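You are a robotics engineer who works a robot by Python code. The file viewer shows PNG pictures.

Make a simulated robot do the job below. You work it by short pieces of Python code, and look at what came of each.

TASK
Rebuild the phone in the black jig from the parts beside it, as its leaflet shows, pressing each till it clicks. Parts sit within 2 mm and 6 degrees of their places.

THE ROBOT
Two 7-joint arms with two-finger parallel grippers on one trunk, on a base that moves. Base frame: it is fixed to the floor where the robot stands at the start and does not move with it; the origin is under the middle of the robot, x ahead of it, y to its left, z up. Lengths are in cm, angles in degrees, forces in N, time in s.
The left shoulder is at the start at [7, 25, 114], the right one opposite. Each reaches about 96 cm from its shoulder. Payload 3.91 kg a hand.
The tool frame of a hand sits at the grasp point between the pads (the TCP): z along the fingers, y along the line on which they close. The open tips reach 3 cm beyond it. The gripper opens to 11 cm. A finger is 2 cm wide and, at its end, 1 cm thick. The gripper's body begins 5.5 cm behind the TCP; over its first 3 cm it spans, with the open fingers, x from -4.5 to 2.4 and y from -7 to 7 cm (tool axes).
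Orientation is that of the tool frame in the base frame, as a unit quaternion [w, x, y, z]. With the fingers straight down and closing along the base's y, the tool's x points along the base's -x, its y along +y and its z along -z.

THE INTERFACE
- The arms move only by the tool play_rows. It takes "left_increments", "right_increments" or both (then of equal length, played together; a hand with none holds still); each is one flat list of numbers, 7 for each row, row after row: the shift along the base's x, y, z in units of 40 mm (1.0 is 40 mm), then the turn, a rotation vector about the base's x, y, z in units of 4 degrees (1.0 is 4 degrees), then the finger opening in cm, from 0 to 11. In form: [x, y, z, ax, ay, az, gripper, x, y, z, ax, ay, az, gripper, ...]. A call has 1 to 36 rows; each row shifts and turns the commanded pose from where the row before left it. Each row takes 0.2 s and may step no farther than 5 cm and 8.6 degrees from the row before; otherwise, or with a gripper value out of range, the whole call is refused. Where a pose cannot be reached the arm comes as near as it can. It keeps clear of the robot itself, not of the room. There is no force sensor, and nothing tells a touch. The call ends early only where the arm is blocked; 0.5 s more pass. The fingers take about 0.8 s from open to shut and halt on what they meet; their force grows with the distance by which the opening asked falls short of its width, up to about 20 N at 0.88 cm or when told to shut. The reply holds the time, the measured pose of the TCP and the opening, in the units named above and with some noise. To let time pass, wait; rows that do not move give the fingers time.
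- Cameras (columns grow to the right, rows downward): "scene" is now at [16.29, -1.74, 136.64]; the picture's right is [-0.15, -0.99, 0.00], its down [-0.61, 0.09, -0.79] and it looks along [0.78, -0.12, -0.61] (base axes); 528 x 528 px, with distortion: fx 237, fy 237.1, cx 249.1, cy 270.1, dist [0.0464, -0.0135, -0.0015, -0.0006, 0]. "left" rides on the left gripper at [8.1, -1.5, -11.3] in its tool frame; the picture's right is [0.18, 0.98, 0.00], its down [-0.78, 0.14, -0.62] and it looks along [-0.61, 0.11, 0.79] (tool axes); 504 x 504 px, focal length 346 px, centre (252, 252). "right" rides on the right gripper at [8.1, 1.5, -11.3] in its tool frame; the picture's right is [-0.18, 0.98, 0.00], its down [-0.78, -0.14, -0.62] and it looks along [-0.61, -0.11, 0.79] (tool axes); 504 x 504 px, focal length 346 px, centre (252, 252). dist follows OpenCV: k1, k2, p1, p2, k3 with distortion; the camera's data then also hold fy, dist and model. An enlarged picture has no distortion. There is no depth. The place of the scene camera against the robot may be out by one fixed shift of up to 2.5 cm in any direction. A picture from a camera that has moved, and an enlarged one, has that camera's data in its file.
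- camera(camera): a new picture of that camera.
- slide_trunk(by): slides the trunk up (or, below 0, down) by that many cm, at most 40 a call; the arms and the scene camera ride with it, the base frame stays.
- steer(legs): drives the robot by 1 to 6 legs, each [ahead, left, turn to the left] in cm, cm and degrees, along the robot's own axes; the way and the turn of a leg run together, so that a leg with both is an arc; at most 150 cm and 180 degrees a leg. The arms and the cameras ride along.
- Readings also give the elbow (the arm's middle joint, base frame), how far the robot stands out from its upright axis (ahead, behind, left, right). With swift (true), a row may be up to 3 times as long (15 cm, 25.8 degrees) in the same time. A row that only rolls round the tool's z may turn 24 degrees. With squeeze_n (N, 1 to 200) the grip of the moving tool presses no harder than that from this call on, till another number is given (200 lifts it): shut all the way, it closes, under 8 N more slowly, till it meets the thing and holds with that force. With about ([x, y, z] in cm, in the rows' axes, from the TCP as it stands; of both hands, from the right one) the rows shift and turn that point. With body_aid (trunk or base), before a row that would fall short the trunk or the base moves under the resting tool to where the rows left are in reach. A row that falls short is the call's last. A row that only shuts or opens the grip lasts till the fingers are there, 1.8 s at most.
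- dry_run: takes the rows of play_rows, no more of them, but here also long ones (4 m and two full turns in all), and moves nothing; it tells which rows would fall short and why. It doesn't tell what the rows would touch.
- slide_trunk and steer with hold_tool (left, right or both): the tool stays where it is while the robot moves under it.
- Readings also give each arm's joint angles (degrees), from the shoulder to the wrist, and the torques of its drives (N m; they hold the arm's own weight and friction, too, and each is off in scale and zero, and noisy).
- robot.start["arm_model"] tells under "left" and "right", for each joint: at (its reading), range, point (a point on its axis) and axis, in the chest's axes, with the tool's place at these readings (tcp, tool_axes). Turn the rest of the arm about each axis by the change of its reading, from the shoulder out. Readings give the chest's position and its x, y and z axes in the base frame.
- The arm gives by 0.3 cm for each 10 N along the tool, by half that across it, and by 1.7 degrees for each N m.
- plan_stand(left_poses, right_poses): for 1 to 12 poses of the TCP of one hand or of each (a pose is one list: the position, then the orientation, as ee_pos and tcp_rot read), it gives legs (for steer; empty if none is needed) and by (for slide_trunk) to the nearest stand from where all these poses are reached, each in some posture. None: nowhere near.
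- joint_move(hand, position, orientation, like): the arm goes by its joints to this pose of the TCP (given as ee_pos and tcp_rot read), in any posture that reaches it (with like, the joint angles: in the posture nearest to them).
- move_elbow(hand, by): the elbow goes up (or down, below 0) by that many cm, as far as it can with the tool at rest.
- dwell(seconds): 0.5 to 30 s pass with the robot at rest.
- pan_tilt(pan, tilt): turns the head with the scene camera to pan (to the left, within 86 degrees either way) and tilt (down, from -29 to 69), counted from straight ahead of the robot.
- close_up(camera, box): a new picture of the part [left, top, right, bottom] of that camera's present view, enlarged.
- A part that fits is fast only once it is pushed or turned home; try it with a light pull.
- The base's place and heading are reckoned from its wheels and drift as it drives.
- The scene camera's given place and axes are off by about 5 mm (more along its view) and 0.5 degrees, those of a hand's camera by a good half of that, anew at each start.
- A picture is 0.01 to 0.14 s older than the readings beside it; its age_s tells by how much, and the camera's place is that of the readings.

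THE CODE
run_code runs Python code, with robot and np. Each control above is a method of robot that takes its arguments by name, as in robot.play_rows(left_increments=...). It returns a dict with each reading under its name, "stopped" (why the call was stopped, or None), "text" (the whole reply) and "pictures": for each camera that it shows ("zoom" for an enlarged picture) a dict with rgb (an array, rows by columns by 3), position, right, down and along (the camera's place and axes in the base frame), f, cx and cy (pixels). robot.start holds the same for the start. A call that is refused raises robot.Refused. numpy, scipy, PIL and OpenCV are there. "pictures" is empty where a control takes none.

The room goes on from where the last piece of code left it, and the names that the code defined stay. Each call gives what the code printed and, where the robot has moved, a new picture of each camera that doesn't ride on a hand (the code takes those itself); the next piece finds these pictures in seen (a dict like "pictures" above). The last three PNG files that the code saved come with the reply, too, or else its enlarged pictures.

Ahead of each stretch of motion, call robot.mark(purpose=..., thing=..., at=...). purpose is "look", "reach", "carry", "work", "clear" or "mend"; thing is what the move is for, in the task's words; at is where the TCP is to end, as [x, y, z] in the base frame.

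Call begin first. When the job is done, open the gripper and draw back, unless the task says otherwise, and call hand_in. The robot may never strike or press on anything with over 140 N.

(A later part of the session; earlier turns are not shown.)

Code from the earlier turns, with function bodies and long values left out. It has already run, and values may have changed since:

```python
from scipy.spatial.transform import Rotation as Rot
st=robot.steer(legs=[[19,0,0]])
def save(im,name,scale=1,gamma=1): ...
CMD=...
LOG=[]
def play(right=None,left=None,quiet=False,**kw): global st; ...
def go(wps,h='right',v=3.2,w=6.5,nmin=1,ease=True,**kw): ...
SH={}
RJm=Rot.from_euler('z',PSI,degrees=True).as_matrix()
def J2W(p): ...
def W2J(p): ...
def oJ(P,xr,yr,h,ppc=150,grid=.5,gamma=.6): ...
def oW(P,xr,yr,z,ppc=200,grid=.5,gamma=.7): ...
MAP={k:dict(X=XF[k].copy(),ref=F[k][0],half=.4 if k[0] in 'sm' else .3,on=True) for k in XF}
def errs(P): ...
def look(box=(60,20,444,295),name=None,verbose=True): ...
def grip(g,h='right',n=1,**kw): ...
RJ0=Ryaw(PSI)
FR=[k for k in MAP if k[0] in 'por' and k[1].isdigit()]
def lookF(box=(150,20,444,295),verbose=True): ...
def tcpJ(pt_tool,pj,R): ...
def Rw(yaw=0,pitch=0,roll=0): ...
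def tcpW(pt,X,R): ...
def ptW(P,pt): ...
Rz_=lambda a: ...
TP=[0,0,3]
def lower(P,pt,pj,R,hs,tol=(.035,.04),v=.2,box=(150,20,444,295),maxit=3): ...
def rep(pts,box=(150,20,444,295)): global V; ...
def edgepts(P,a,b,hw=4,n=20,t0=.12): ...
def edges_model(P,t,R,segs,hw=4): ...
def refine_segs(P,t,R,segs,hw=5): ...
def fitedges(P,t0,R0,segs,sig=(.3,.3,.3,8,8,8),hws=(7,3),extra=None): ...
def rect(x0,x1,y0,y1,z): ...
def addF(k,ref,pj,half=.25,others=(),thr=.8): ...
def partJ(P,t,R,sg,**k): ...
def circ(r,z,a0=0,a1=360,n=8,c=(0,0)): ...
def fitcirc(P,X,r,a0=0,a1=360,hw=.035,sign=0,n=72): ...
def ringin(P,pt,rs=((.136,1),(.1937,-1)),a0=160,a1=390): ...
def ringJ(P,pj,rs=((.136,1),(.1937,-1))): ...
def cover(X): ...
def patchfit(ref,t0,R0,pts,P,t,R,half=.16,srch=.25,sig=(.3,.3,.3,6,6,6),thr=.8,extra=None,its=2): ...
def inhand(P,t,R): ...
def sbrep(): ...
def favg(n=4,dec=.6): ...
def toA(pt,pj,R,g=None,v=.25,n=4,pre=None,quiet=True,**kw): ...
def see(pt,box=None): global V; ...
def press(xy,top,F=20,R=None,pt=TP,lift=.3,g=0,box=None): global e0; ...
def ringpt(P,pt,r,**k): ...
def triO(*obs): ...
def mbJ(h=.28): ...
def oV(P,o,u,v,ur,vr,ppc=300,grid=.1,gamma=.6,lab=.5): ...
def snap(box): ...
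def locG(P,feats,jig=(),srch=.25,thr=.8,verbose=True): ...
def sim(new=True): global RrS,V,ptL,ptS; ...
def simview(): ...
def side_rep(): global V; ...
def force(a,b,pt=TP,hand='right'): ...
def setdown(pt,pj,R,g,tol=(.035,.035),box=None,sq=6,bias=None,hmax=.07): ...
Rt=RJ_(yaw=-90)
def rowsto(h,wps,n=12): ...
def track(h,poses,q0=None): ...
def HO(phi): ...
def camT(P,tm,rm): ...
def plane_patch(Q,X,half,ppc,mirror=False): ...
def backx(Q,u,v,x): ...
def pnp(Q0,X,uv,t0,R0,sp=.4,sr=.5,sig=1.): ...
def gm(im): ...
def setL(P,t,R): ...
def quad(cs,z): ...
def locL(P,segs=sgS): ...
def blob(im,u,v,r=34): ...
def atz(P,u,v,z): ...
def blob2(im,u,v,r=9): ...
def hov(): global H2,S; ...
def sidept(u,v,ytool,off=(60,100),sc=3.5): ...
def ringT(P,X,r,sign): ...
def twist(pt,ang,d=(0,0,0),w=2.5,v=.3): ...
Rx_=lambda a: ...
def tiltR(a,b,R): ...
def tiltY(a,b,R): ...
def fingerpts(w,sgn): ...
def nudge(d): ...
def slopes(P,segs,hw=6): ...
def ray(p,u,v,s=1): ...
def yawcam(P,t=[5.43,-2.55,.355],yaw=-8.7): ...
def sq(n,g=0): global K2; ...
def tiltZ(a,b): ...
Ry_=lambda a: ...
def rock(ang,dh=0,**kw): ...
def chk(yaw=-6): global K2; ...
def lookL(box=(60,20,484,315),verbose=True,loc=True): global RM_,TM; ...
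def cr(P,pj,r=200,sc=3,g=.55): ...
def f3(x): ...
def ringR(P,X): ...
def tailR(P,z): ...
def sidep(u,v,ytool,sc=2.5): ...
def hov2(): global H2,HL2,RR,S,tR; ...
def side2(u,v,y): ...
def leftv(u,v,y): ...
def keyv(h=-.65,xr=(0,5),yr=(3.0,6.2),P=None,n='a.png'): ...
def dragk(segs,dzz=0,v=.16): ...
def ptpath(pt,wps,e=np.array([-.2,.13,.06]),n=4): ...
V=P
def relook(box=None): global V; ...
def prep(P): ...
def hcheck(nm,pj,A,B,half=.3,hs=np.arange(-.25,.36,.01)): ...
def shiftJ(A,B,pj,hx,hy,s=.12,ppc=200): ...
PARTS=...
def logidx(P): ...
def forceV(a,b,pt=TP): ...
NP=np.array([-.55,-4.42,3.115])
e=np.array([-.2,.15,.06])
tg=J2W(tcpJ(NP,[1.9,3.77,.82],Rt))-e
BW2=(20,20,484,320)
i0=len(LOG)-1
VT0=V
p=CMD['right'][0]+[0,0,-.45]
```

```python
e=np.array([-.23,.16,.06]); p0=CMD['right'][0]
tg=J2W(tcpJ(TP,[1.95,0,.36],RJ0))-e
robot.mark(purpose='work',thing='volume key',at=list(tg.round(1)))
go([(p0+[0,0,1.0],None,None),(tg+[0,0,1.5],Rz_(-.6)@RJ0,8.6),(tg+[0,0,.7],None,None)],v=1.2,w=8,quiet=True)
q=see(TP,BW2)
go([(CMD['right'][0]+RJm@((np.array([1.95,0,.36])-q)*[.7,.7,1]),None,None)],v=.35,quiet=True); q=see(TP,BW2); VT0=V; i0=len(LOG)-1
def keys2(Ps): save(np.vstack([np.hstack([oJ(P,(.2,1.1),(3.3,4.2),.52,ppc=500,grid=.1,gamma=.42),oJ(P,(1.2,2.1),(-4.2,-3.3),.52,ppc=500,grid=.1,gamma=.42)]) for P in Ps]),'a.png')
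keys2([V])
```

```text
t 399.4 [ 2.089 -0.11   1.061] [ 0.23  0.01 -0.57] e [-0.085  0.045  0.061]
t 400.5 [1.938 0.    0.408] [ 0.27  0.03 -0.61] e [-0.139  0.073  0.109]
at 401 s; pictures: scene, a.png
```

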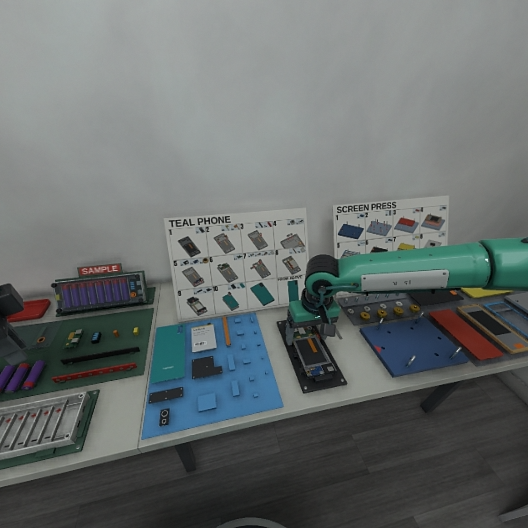

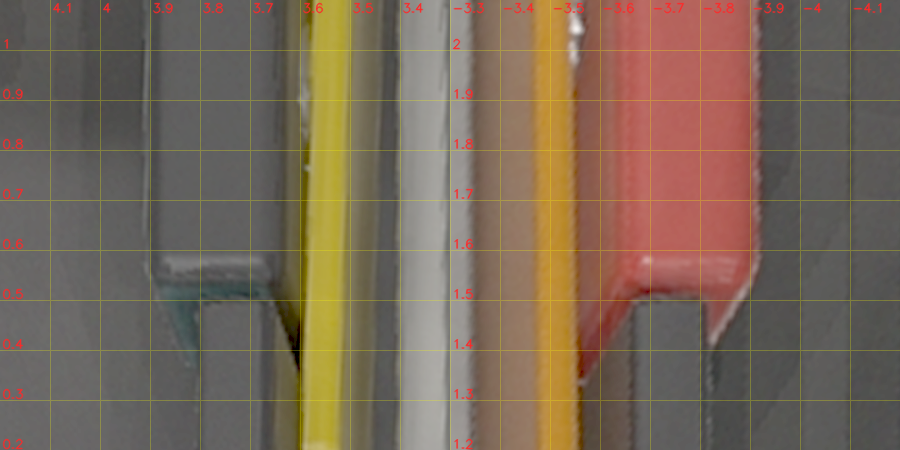

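```python
grip(0,squeeze_n=2.5,quiet=True); see(TP,BW2); VT1=V; print(st['right_width'])
go([(CMD['right'][0]+RJm@[-.35,0,0],None,None)],v=.15,quiet=True); see(TP,BW2); force(i0,len(LOG)-1); VT2=V
for P in (VT1,VT2):
    for nm,(pj,hx,hy) in {'key':((.62,3.76,.52),.08,.16),'wall':((.4,3.72,.565),.08,.12),'power':((1.63,-3.7,.52),.07,.12),'rail':PARTS['rail']}.items(): print(nm,shiftJ(VT0,P,pj,hx,hy))
keys2([VT0,VT1,VT2])
```

```text
t 405.7 [1.903 0.001 0.413] [ 0.11 -0.1  -0.45] e [-0.181  0.08   0.113]
7.76
t 410.2 [ 1.674 -0.001  0.364] [ 0.16 -0.2  -0.62] e [-0.065  0.082  0.064]
410.2 [-0.15  0.81 -0.35  1.97  0.37  0.32  0.04] F [ 3.   0.5 -1.8] res [ 0.    0.69 -0.16  0.92 -0.15 -0.04  0.04]
key (np.float64(0.001), np.float64(-0.001), 0.98)
wall (np.float64(-0.004), np.float64(-0.0), 0.95)
power (np.float64(-0.002), np.float64(0.022), 0.94)
rail (np.float64(-0.001), np.float64(0.0), 1.0)
key (np.float64(-0.006), np.float64(-0.006), 0.92)
wall (np.float64(-0.004), np.float64(0.001), 0.97)
power (np.float64(-0.0), np.float64(0.021), 0.95)
rail (np.float64(-0.003), np.float64(-0.0), 0.99)
at 412 s; pictures: scene, a.png
```

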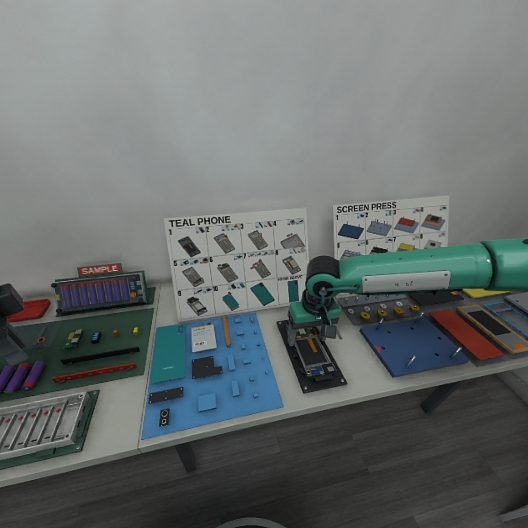

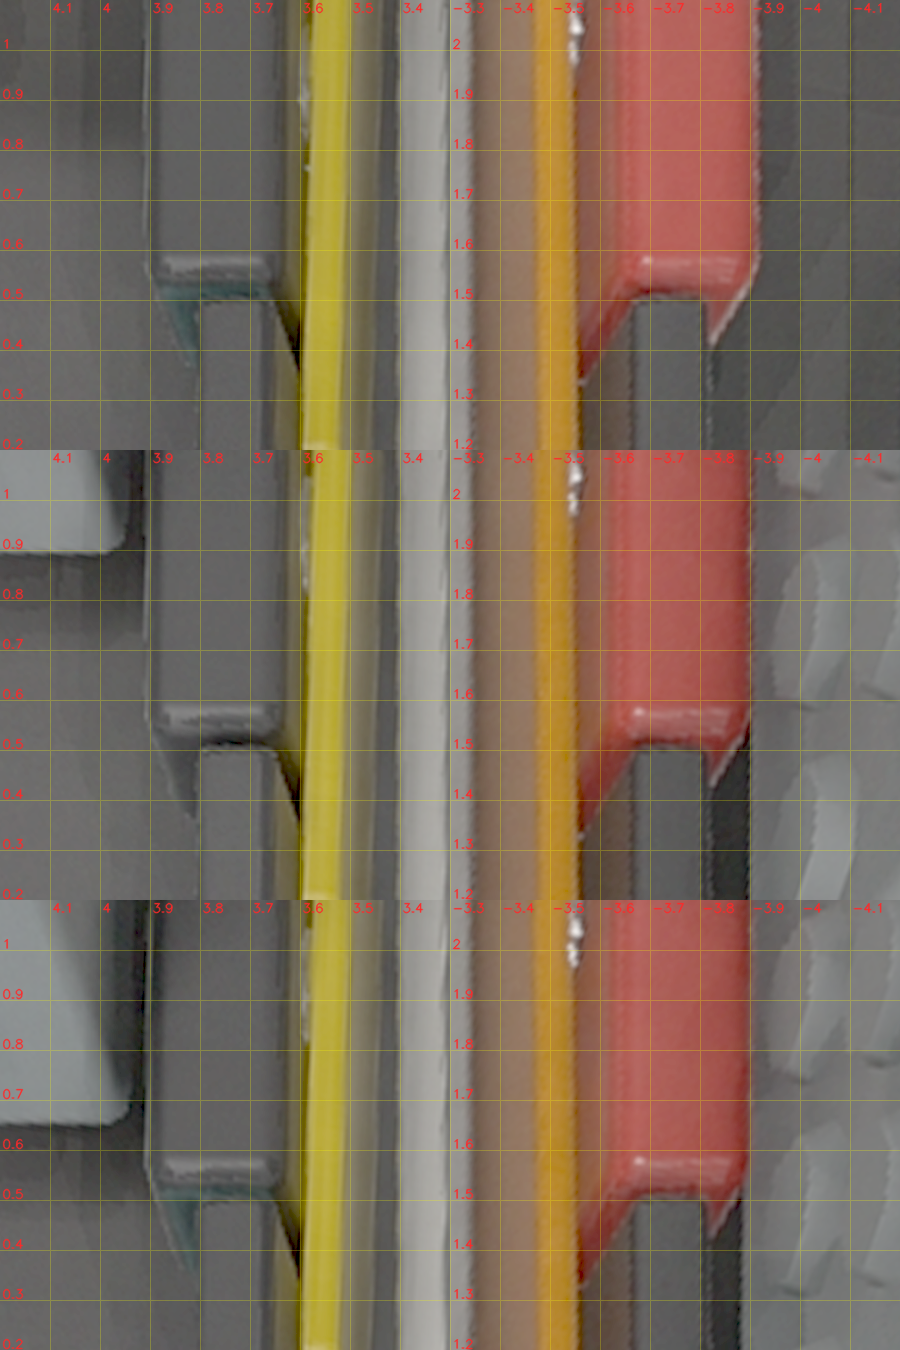

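```python
robot.mark(purpose='clear',thing='volume key',at=list(CMD['right'][0].round(1)))
grip(8.6,squeeze_n=6,quiet=True); see(TP,BW2); VT3=V
for P in (VT3,):
    for nm,(pj,hx,hy) in {'key':((.62,3.76,.52),.08,.16),'wall':((.4,3.72,.565),.08,.12),'power':((1.63,-3.7,.52),.07,.12),**PARTS}.items(): print(nm,str(shiftJ(VT0,P,pj,hx,hy)).replace('np.float64',''))
keys2([VT0,VT2,VT3])
save(np.hstack([np.hstack([oJ(P,(0.2,3.2),(3.3,4.1),.52,ppc=400,grid=.1,gamma=.42),oJ(P,(.2,3.2),(-4.1,-3.3),.52,ppc=400,grid=.1,gamma=.42)]) for P in (VT0,VT3)]),'b.png')
```

```text
t 412.1 [ 1.605 -0.05   0.381] [ 0.13 -0.16 -0.63] e [-0.13   0.031  0.082]
key ((0.001), (-0.004), 0.86)
wall ((-0.002), (0.001), 0.97)
power ((-0.002), (-0.002), 0.99)
motor None
speaker None
sub None
board ((-0.0), (-0.002), 0.98)
shield ((-0.001), (-0.001), 1.0)
shield2 ((-0.002), (-0.001), 0.98)
ear ((-0.0), (-0.002), 1.0)
fcam ((-0.001), (-0.001), 0.78)
mcam ((0.001), (-0.002), 0.99)
sim ((0.001), (-0.005), 0.97)
oflex ((-0.0), (-0.001), 1.0)
yflex ((-0.002), (-0.001), 0.99)
post ((0.005), (-0.001), 0.99)
rail ((-0.003), (-0.002), 0.99)
at 412 s; pictures: scene, a.png, b.png
```

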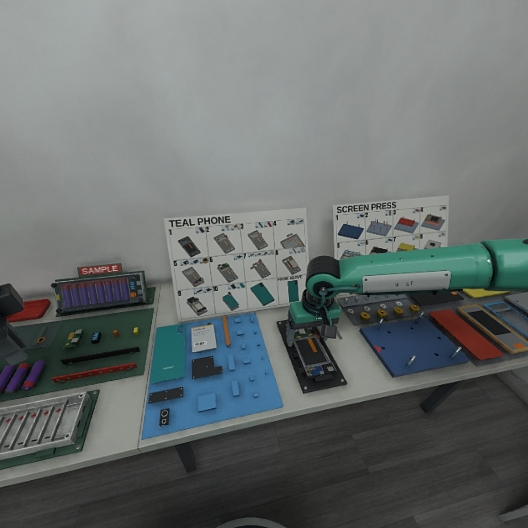

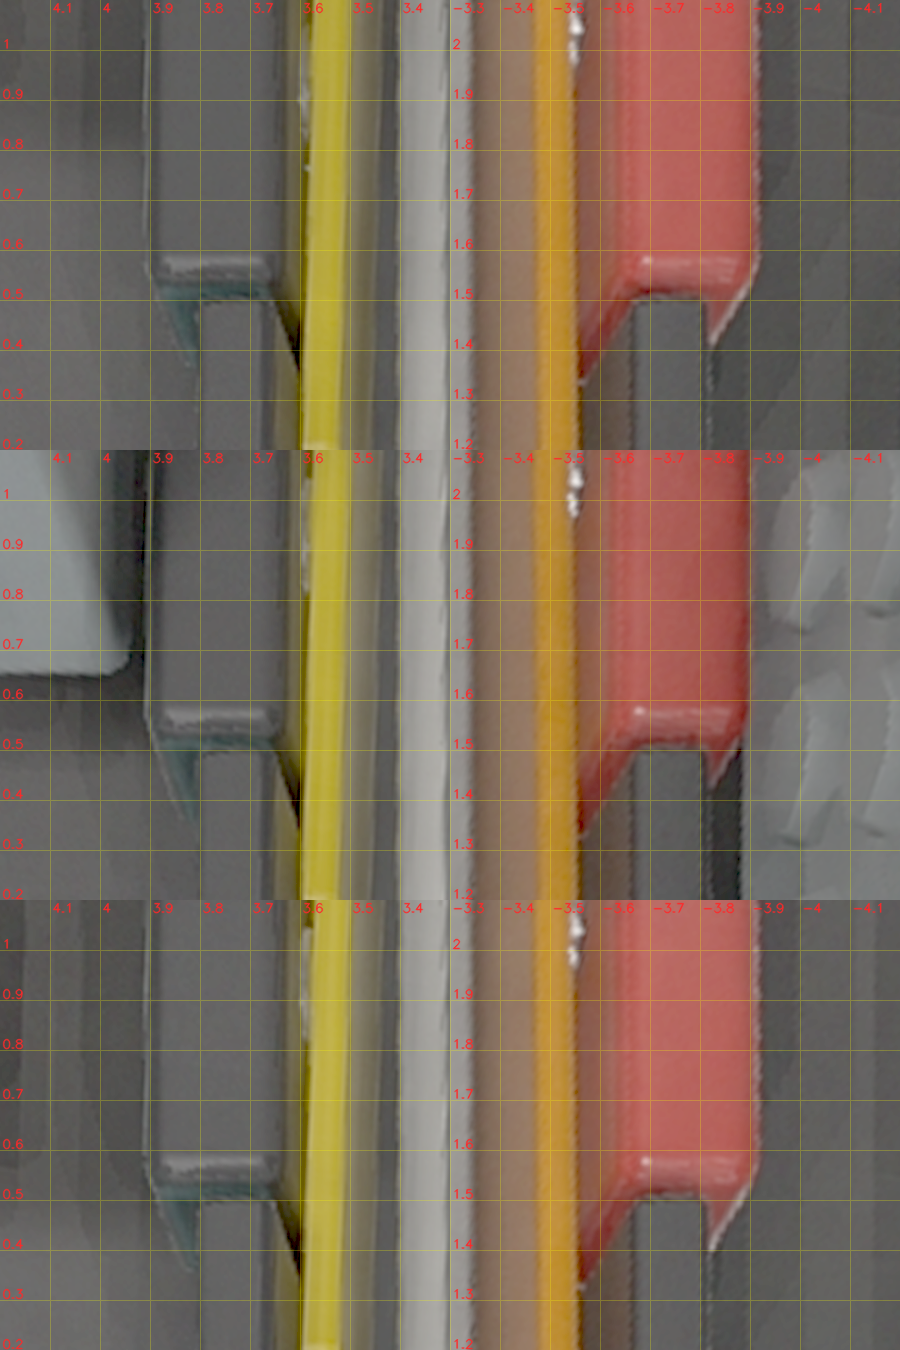

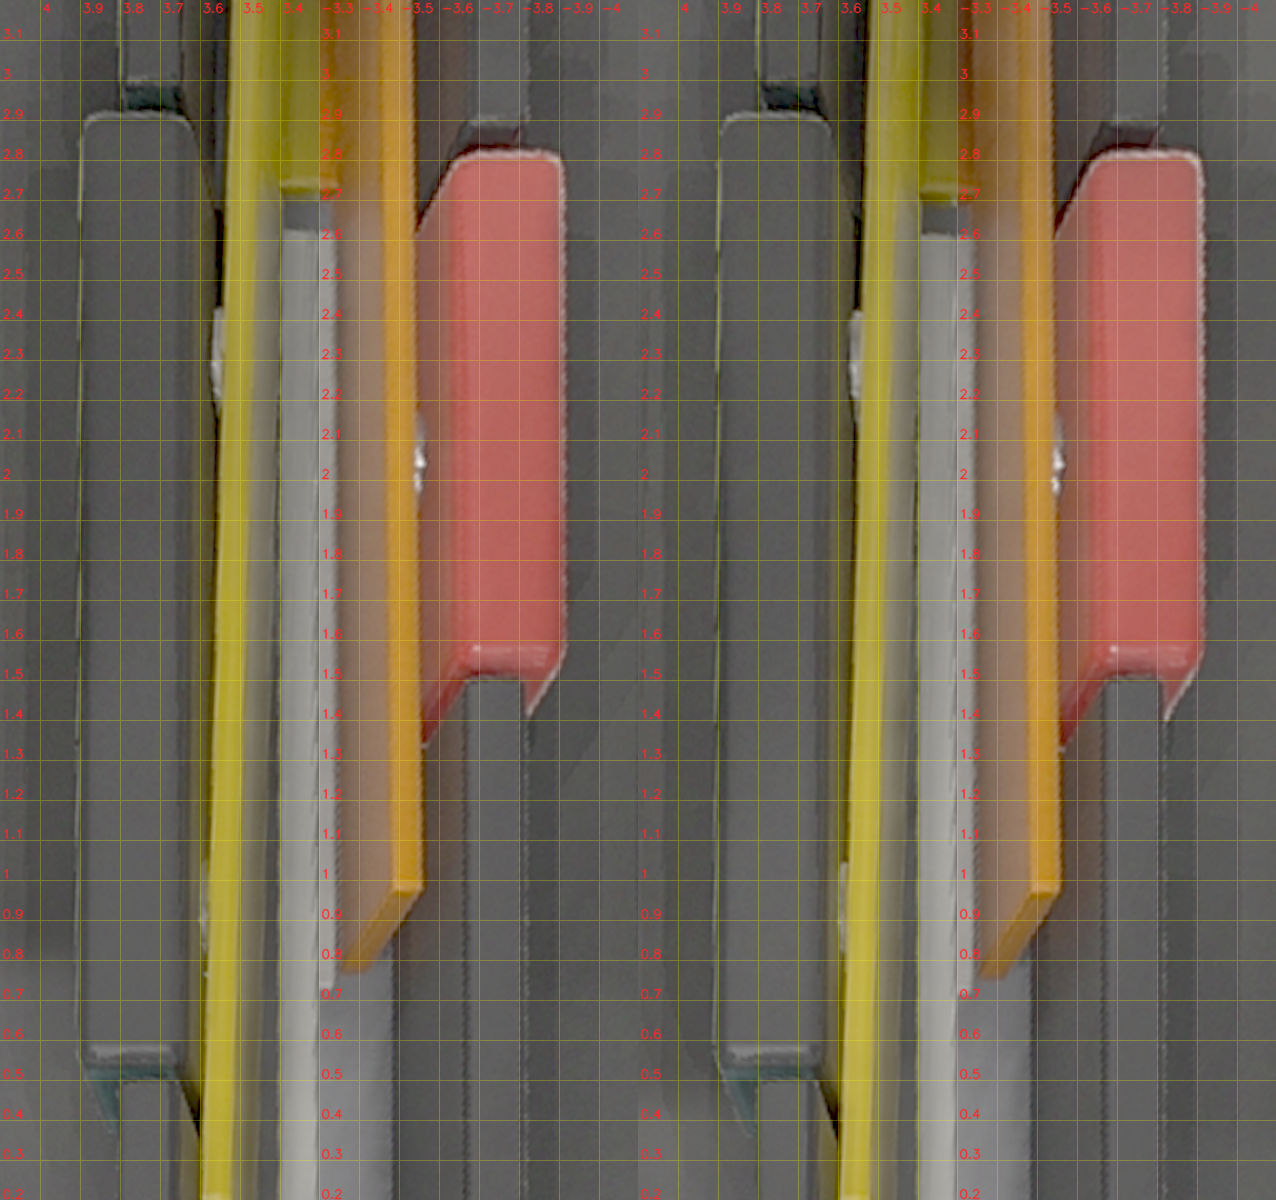

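```python
print('motor',shiftJ(SH['v140'],SH['v209'],(-6.7,2.9,.35),.3,.3))
eW=np.array([-.14,.12,-.08]); p0=CMD['right'][0]
Rb=Rw(-86); tg=tcpW(TP,[76.04,5.55,82.9],Rb)-eW
robot.mark(purpose='reach',thing='battery',at=list((tg-[0,0,1.7]).round(1)))
go([(p0+[0,0,1.6],None,None),(p0+[.6,3,3.0],Rz_(-10)@RJ0,None),(tg+[0,-3,1.8],Rb,9.0),(tg,None,None)],v=3.0,w=7.5,squeeze_n=20)
V=look(BW2); print(ptW(V,TP))
save(V['rgb'],'a.png',scale=.65,gamma=.7)
```

```text
motor (np.float64(-0.01), np.float64(0.01), 0.92)
right t 415.5 cmd [76.18  5.43 85.98] err [-0.22  0.32  0.01] rot [-0.32 -0.17 -0.03] w 9.0
v245 n 5 res med 0.4 {'cabN': 2.3} d prior [ 0.05 -0.12  0.01 -0.06 -0.02  0.06] 
  T [76.005  5.629 86.004] rpy [  0.17  -0.39 -85.97] | T-cmd [-0.175  0.199  0.024] [-0.38 -0.19  0.03]
[76.015  5.609 83.004]
at 415 s; pictures: scene, a.png
```

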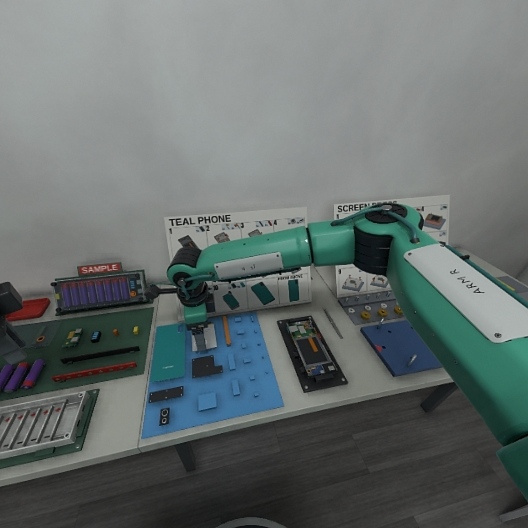

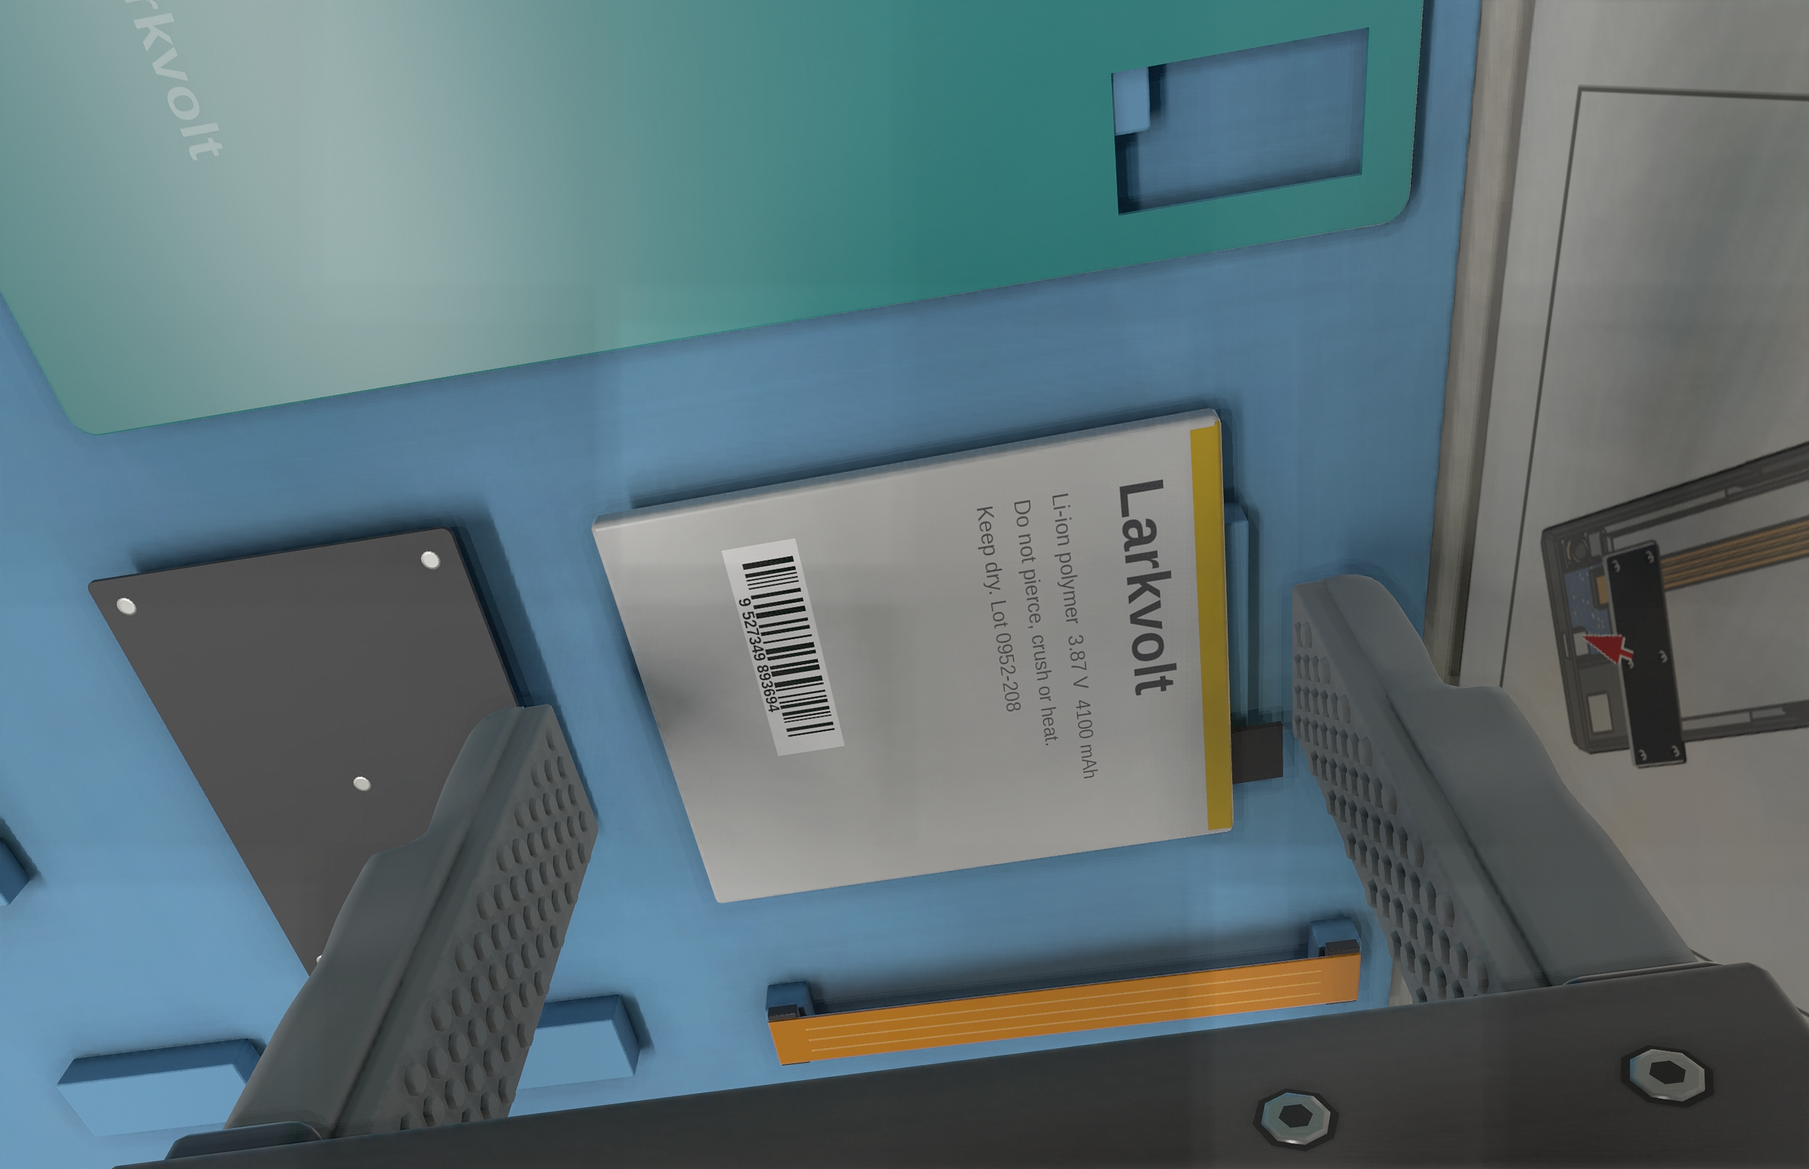

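```python
VB0=V
save(oW(V,(71.3,81.6),(1,9.2),81.28,ppc=150,grid=.5),'a.png')
save(np.hstack([oW(P,(71.7,73.0),(1.1,2.4),81.28,ppc=400,grid=.25) for P in (V,SH['v161'])]),'b.png')
```

```text
at 415 s; pictures: a.png, b.png
```

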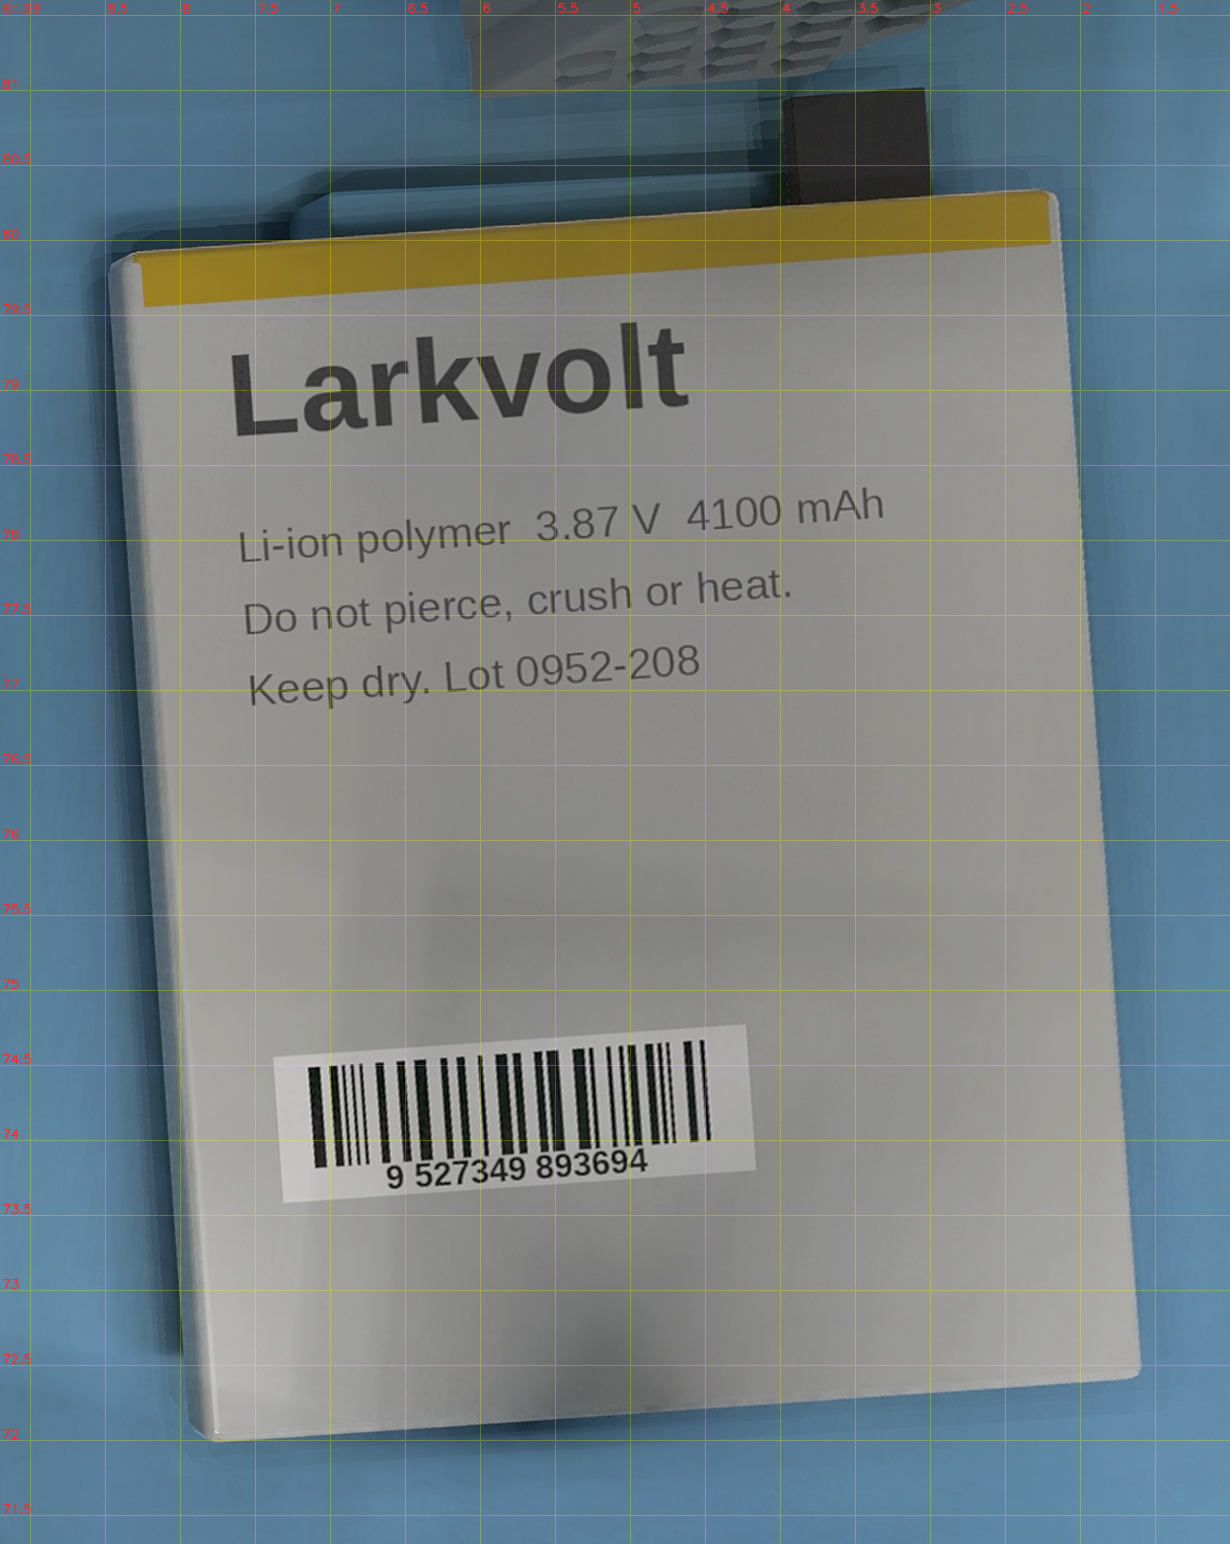

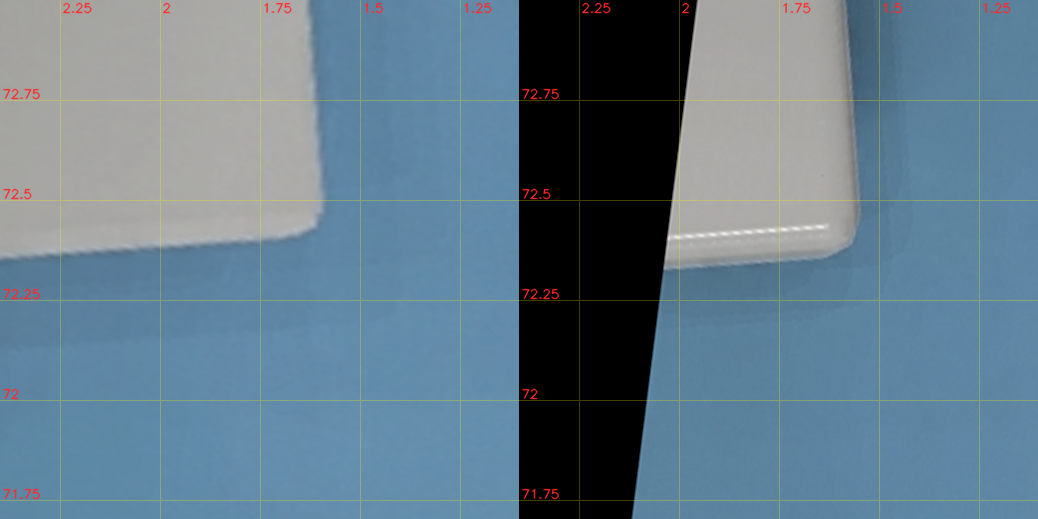

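```python
tB=np.array([76.165,4.965,81.29]); RB=Rz_(4.1)
BP=[(3.0,2.3,0,.3),(3.0,.9,0,.3),(3.0,-.3,0,.3),(1.95,-1.4,0,.25),(1.35,-.6,0,.25),(.8,2.3,0,.25),(.8,0,0,.25),(-2.2,1.7,0,.25),(-2.2,0,0,.25),(-1.6,2.4,0,.2),(-1.6,-.45,0,.2),(3.6,3.0,0,.12),(3.6,-3.0,0,.12)]
for k,c in enumerate([(80.1+0,0,0)][:0]): pass
gp=tB+RB@[0,.6,-.105]; Rb=Rw(-85.9)
e,Re=errs(V)
go([(tcpW(TP,gp+[0,0,.5],Rb)-e,Re.T@Rb,8.7),(tcpW(TP,gp,Rb)-e+[0,0,.02],None,None)],v=.5,quiet=True)
V=look(BW2); print(ptW(V,TP),gp)
t1,R1=patchfit(VB0,tB,RB,BP,V,tB,RB,srch=.3); pt,Rin=inhand(V,t1,R1)
save(V['rgb'],'a.png',scale=.65,gamma=.7)
```

```text
v246 n 4 res med 0.1 {} d prior [ 0.03  0.01 -0.04  0.04 -0.02  0.03] 
  T [76.186  5.541 84.174] rpy [ -0.07  -0.2  -85.84] | T-cmd [-0.111  0.177 -0.007] [-0.59 -0.14  0.1 ]
[76.183  5.53  81.174] [76.122  5.563 81.185]
patches 13 [1.0, 1.0, 1.0, 1.0, 0.99, 1.0, 1.0, 0.99, 1.0, 1.0, 0.99, 0.99, 0.97] res [0.1, 0.1, 0.1, 0.0, 0.0, 0.1, 0.1, 0.1, 0.0, 0.0, 0.1, 0.1, 0.1] d [ 0.003  0.011  0.    -0.09   0.006  0.07 ] sd [0.001 0.003 0.004 0.057 0.057 0.025]
in hand [-0.552 -0.055  2.886] [ 0.11 -0.06 90.01]
at 417 s; pictures: scene, a.png
```

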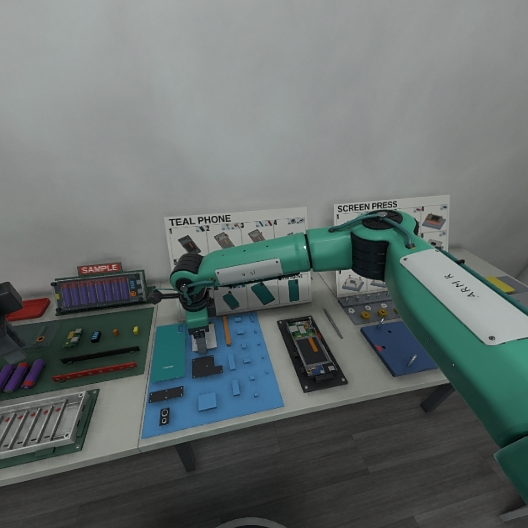

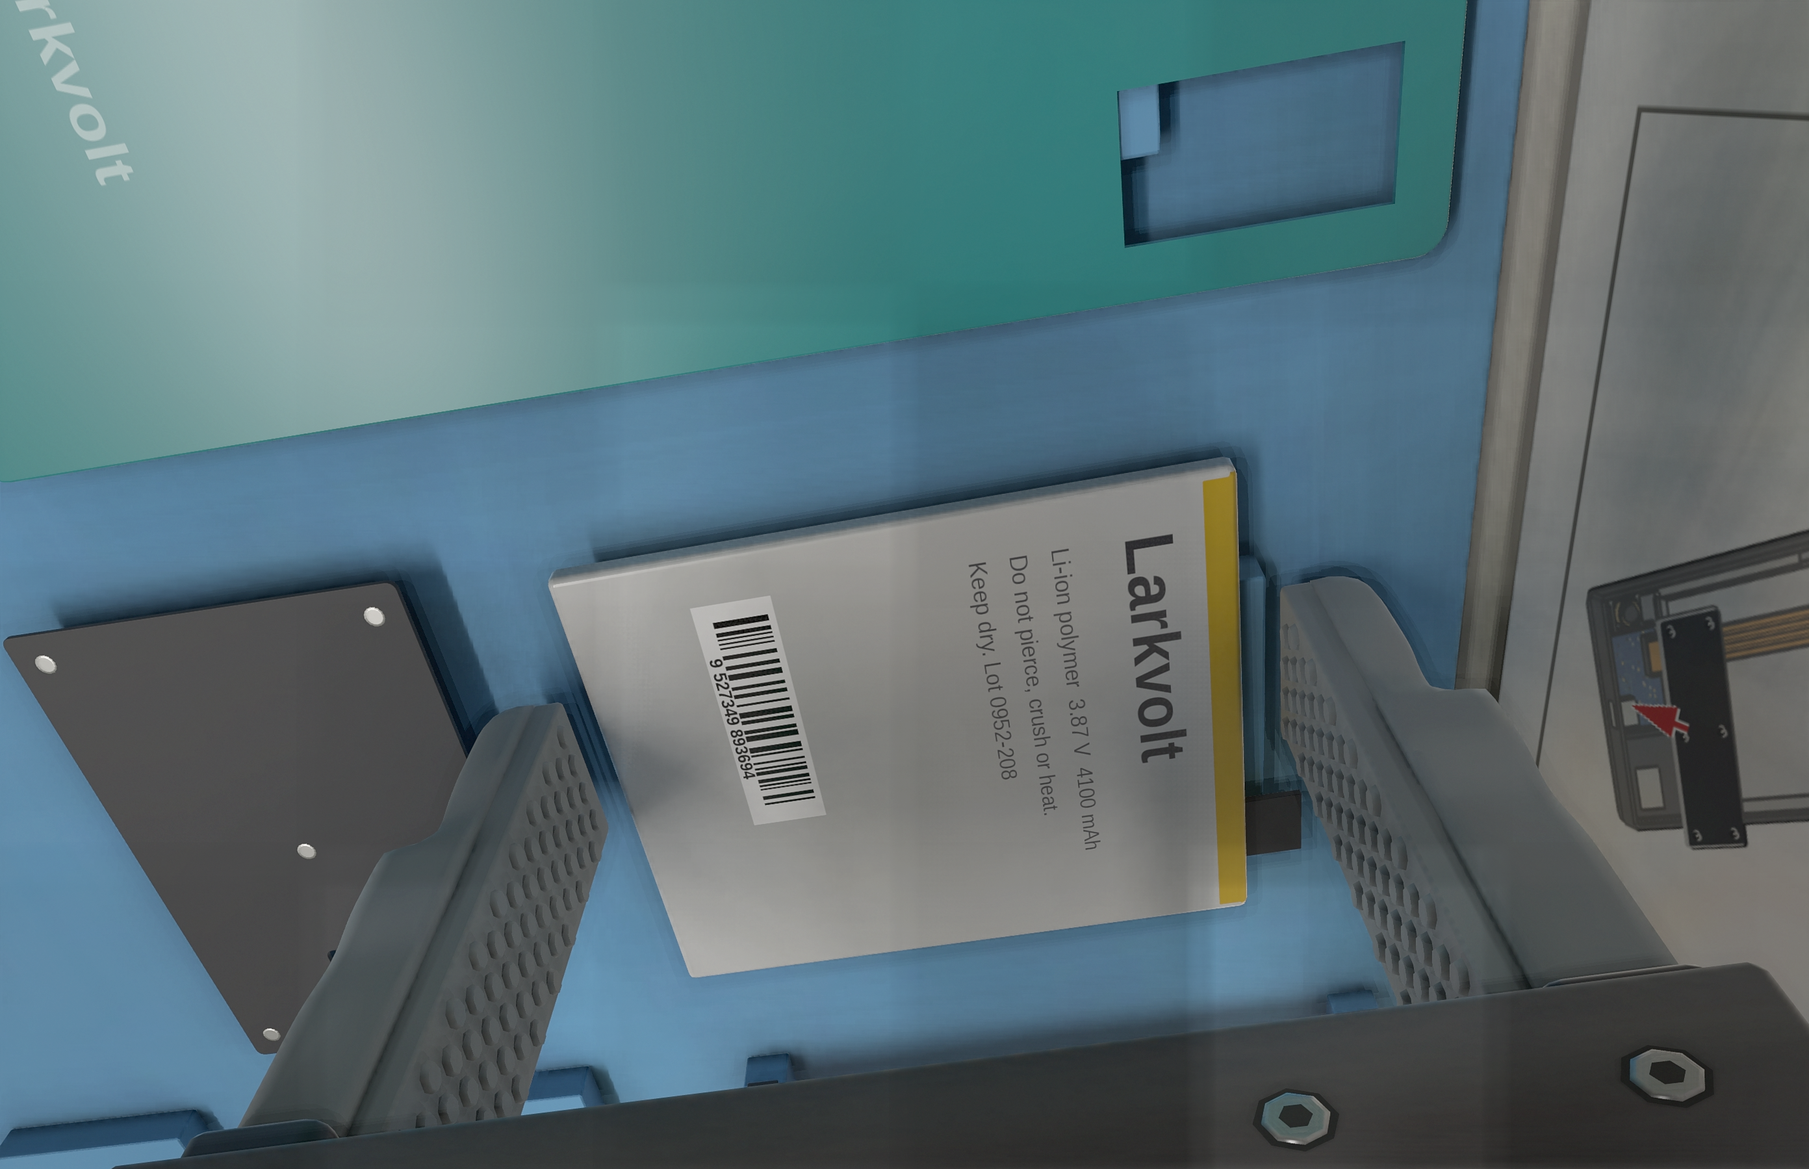

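```python
VB1=V
grip(0,squeeze_n=6,quiet=True); print(st['right_width'])
robot.mark(purpose='carry',thing='battery',at=list(J2W([-1.3,.55,3.6]).round(1)))
p=CMD['right'][0]; R_=CMD['right'][1]
play(right=[(p,R_,0),(p+[0,0,.15],R_,0),(p+[0,0,.6],R_,0),(p+[0,0,1.3],R_,0)],squeeze_n=12,quiet=True); print(st['right_width'])
V=look(BW2); tt,RT=V['T']
t1,R1=patchfit(VB0,tB,RB,BP,V,tt+RT@pt,RT@Rin,srch=.3); ptB,RinB=inhand(V,t1,R1)
save(V['rgb'],'a.png',scale=.5,gamma=.7)
```

```text
7.98
7.95
v247 n 5 res med 0.8 {} d prior [ 0.06 -0.05 -0.19  0.    0.03  0.03] 
  T [76.086  5.526 85.475] rpy [ -0.28  -0.23 -85.84] | T-cmd [-0.211  0.162 -0.006] [-0.63  0.07  0.1 ]
patches 13 [1.0, 1.0, 1.0, 0.99, 0.99, 0.99, 1.0, 1.0, 1.0, 1.0, 0.99, 0.97, 0.98] res [0.1, 0.1, 0.1, 0.0, 0.0, 0.1, 0.0, 0.0, 0.1, 0.0, 0.1, 0.2, 0.1] d [ 0.064 -0.009  0.013 -0.167 -0.288 -0.001] sd [0.001 0.003 0.004 0.057 0.058 0.025]
in hand [-0.565  0.008  2.872] [-0.07 -0.33 90.01]
at 419 s; pictures: scene, a.png
```

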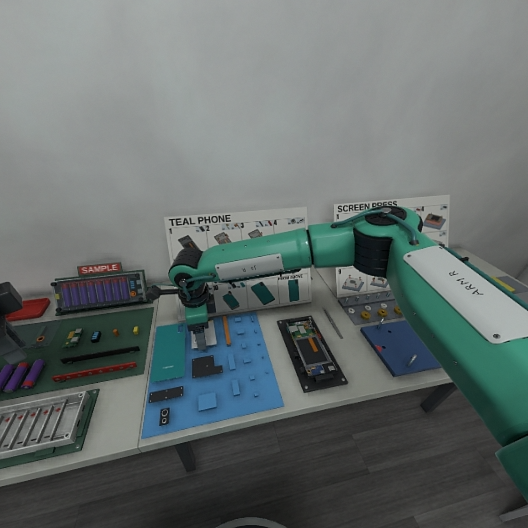

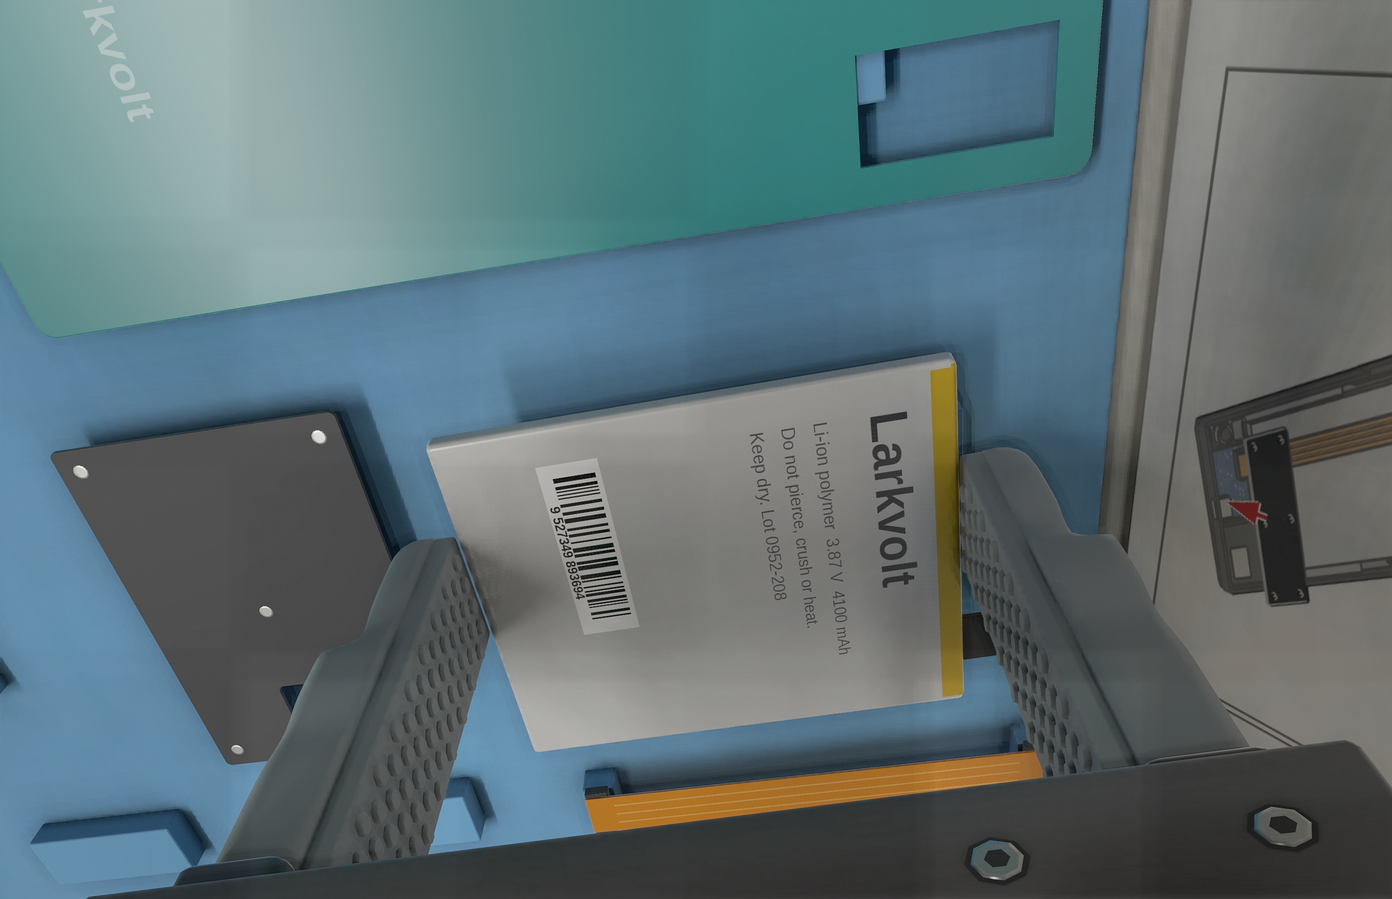

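```python
for k in FR:
    x=W2J(MAP[k]['X'])
    if MAP[k]['on'] and -5.6<x[0]<3.0 and abs(x[1])<3.3: MAP[k]['on']=False; print(k,x.round(2),end='; ')
print()
RhB=RJm@RinB.T      # hand orientation that lays the battery square and level
e=np.array([-.1,.12,.05]); tg=J2W(tcpJ(ptB,[-1.3,0,1.45],RhB))-e; p0=CMD['right'][0]
go([(p0+[-.5,-3,1.8],None,None),(tg+[.6,4,1.6],Rz_(-.6)@RhB,None),(tg+[0,0,.5],None,None),(tg,None,None)],v=2.6,w=5,squeeze_n=12)
V=lookF(BW2); tt,RT=V['T']
t1,R1=patchfit(VB0,tB,RB,BP,V,tt+RT@ptB,RT@RinB,srch=.2); ptB,RinB=inhand(V,t1,R1); print(W2J(t1),Rot.from_matrix(RJm.T@R1).as_euler('xyz',degrees=True))
save(V['rgb'],'a.png',scale=.65,gamma=.6)
save(np.vstack([oJ(SH['v241'],(2.3,3.8),(-3.8,3.8),.11,ppc=230,grid=.25,gamma=.5),oJ(SH['v224'],(-5.9,-4.6),(-3.8,3.8),.2,ppc=230,grid=.25,gamma=.5)]),'b.png')
```

```text
p1 [2.28 2.79 0.  ]; p2 [ 2.28 -2.78  0.  ]; p3 [-4.9  2.8  0. ]; p4 [-4.91 -2.78  0.  ]; o1 [-1.88 -0.59 -0.  ]; o2 [-1.9  -1.59 -0.  ]; o3 [ 2.28 -0.6  -0.  ]; o4 [ 2.29 -1.6  -0.  ]; r10 [-0.53 -3.2   0.21]; r11 [-0.54  3.19  0.22]; r15 [-5.6  -0.7   0.09]; r21 [ 2.81 -3.15  0.11]; r22 [2.81 3.15 0.11]; n6 [-5.4  -3.15  0.11]; n9 [-5.4   3.15  0.11]; 
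right t 422.6 cmd [ 67.67  -21.969  86.053] err [-0.15   0.019  0.177] rot [-0.23 -0.01 -0.08] w 7.95
v248 frame: n 17 res 1.1 J [-1.262  0.461  4.417] rpy [ -0.1    0.25 -90.54] d prior [ 0.08  0.   -0.03  0.41 -0.21  0.14]
patches 13 [1.0, 1.0, 1.0, 0.97, 0.99, 0.99, 0.99, 0.99, 1.0, 1.0, 0.99, 0.97, 0.88] res [0.1, 0.1, 0.1, 0.1, 0.1, 0.1, 0.0, 0.1, 0.0, 0.1, 0.0, 0.1, 0.3] d [-0.001 -0.001 -0.001 -0.037 -0.01  -0.   ] sd [0.001 0.003 0.004 0.059 0.06  0.025]
in hand [-0.566  0.008  2.873] [-0.11 -0.34 90.01]
[-1.265 -0.093  1.542] [ 0.138 -0.238 -0.534]
at 423 s; pictures: scene, a.png, b.png
```

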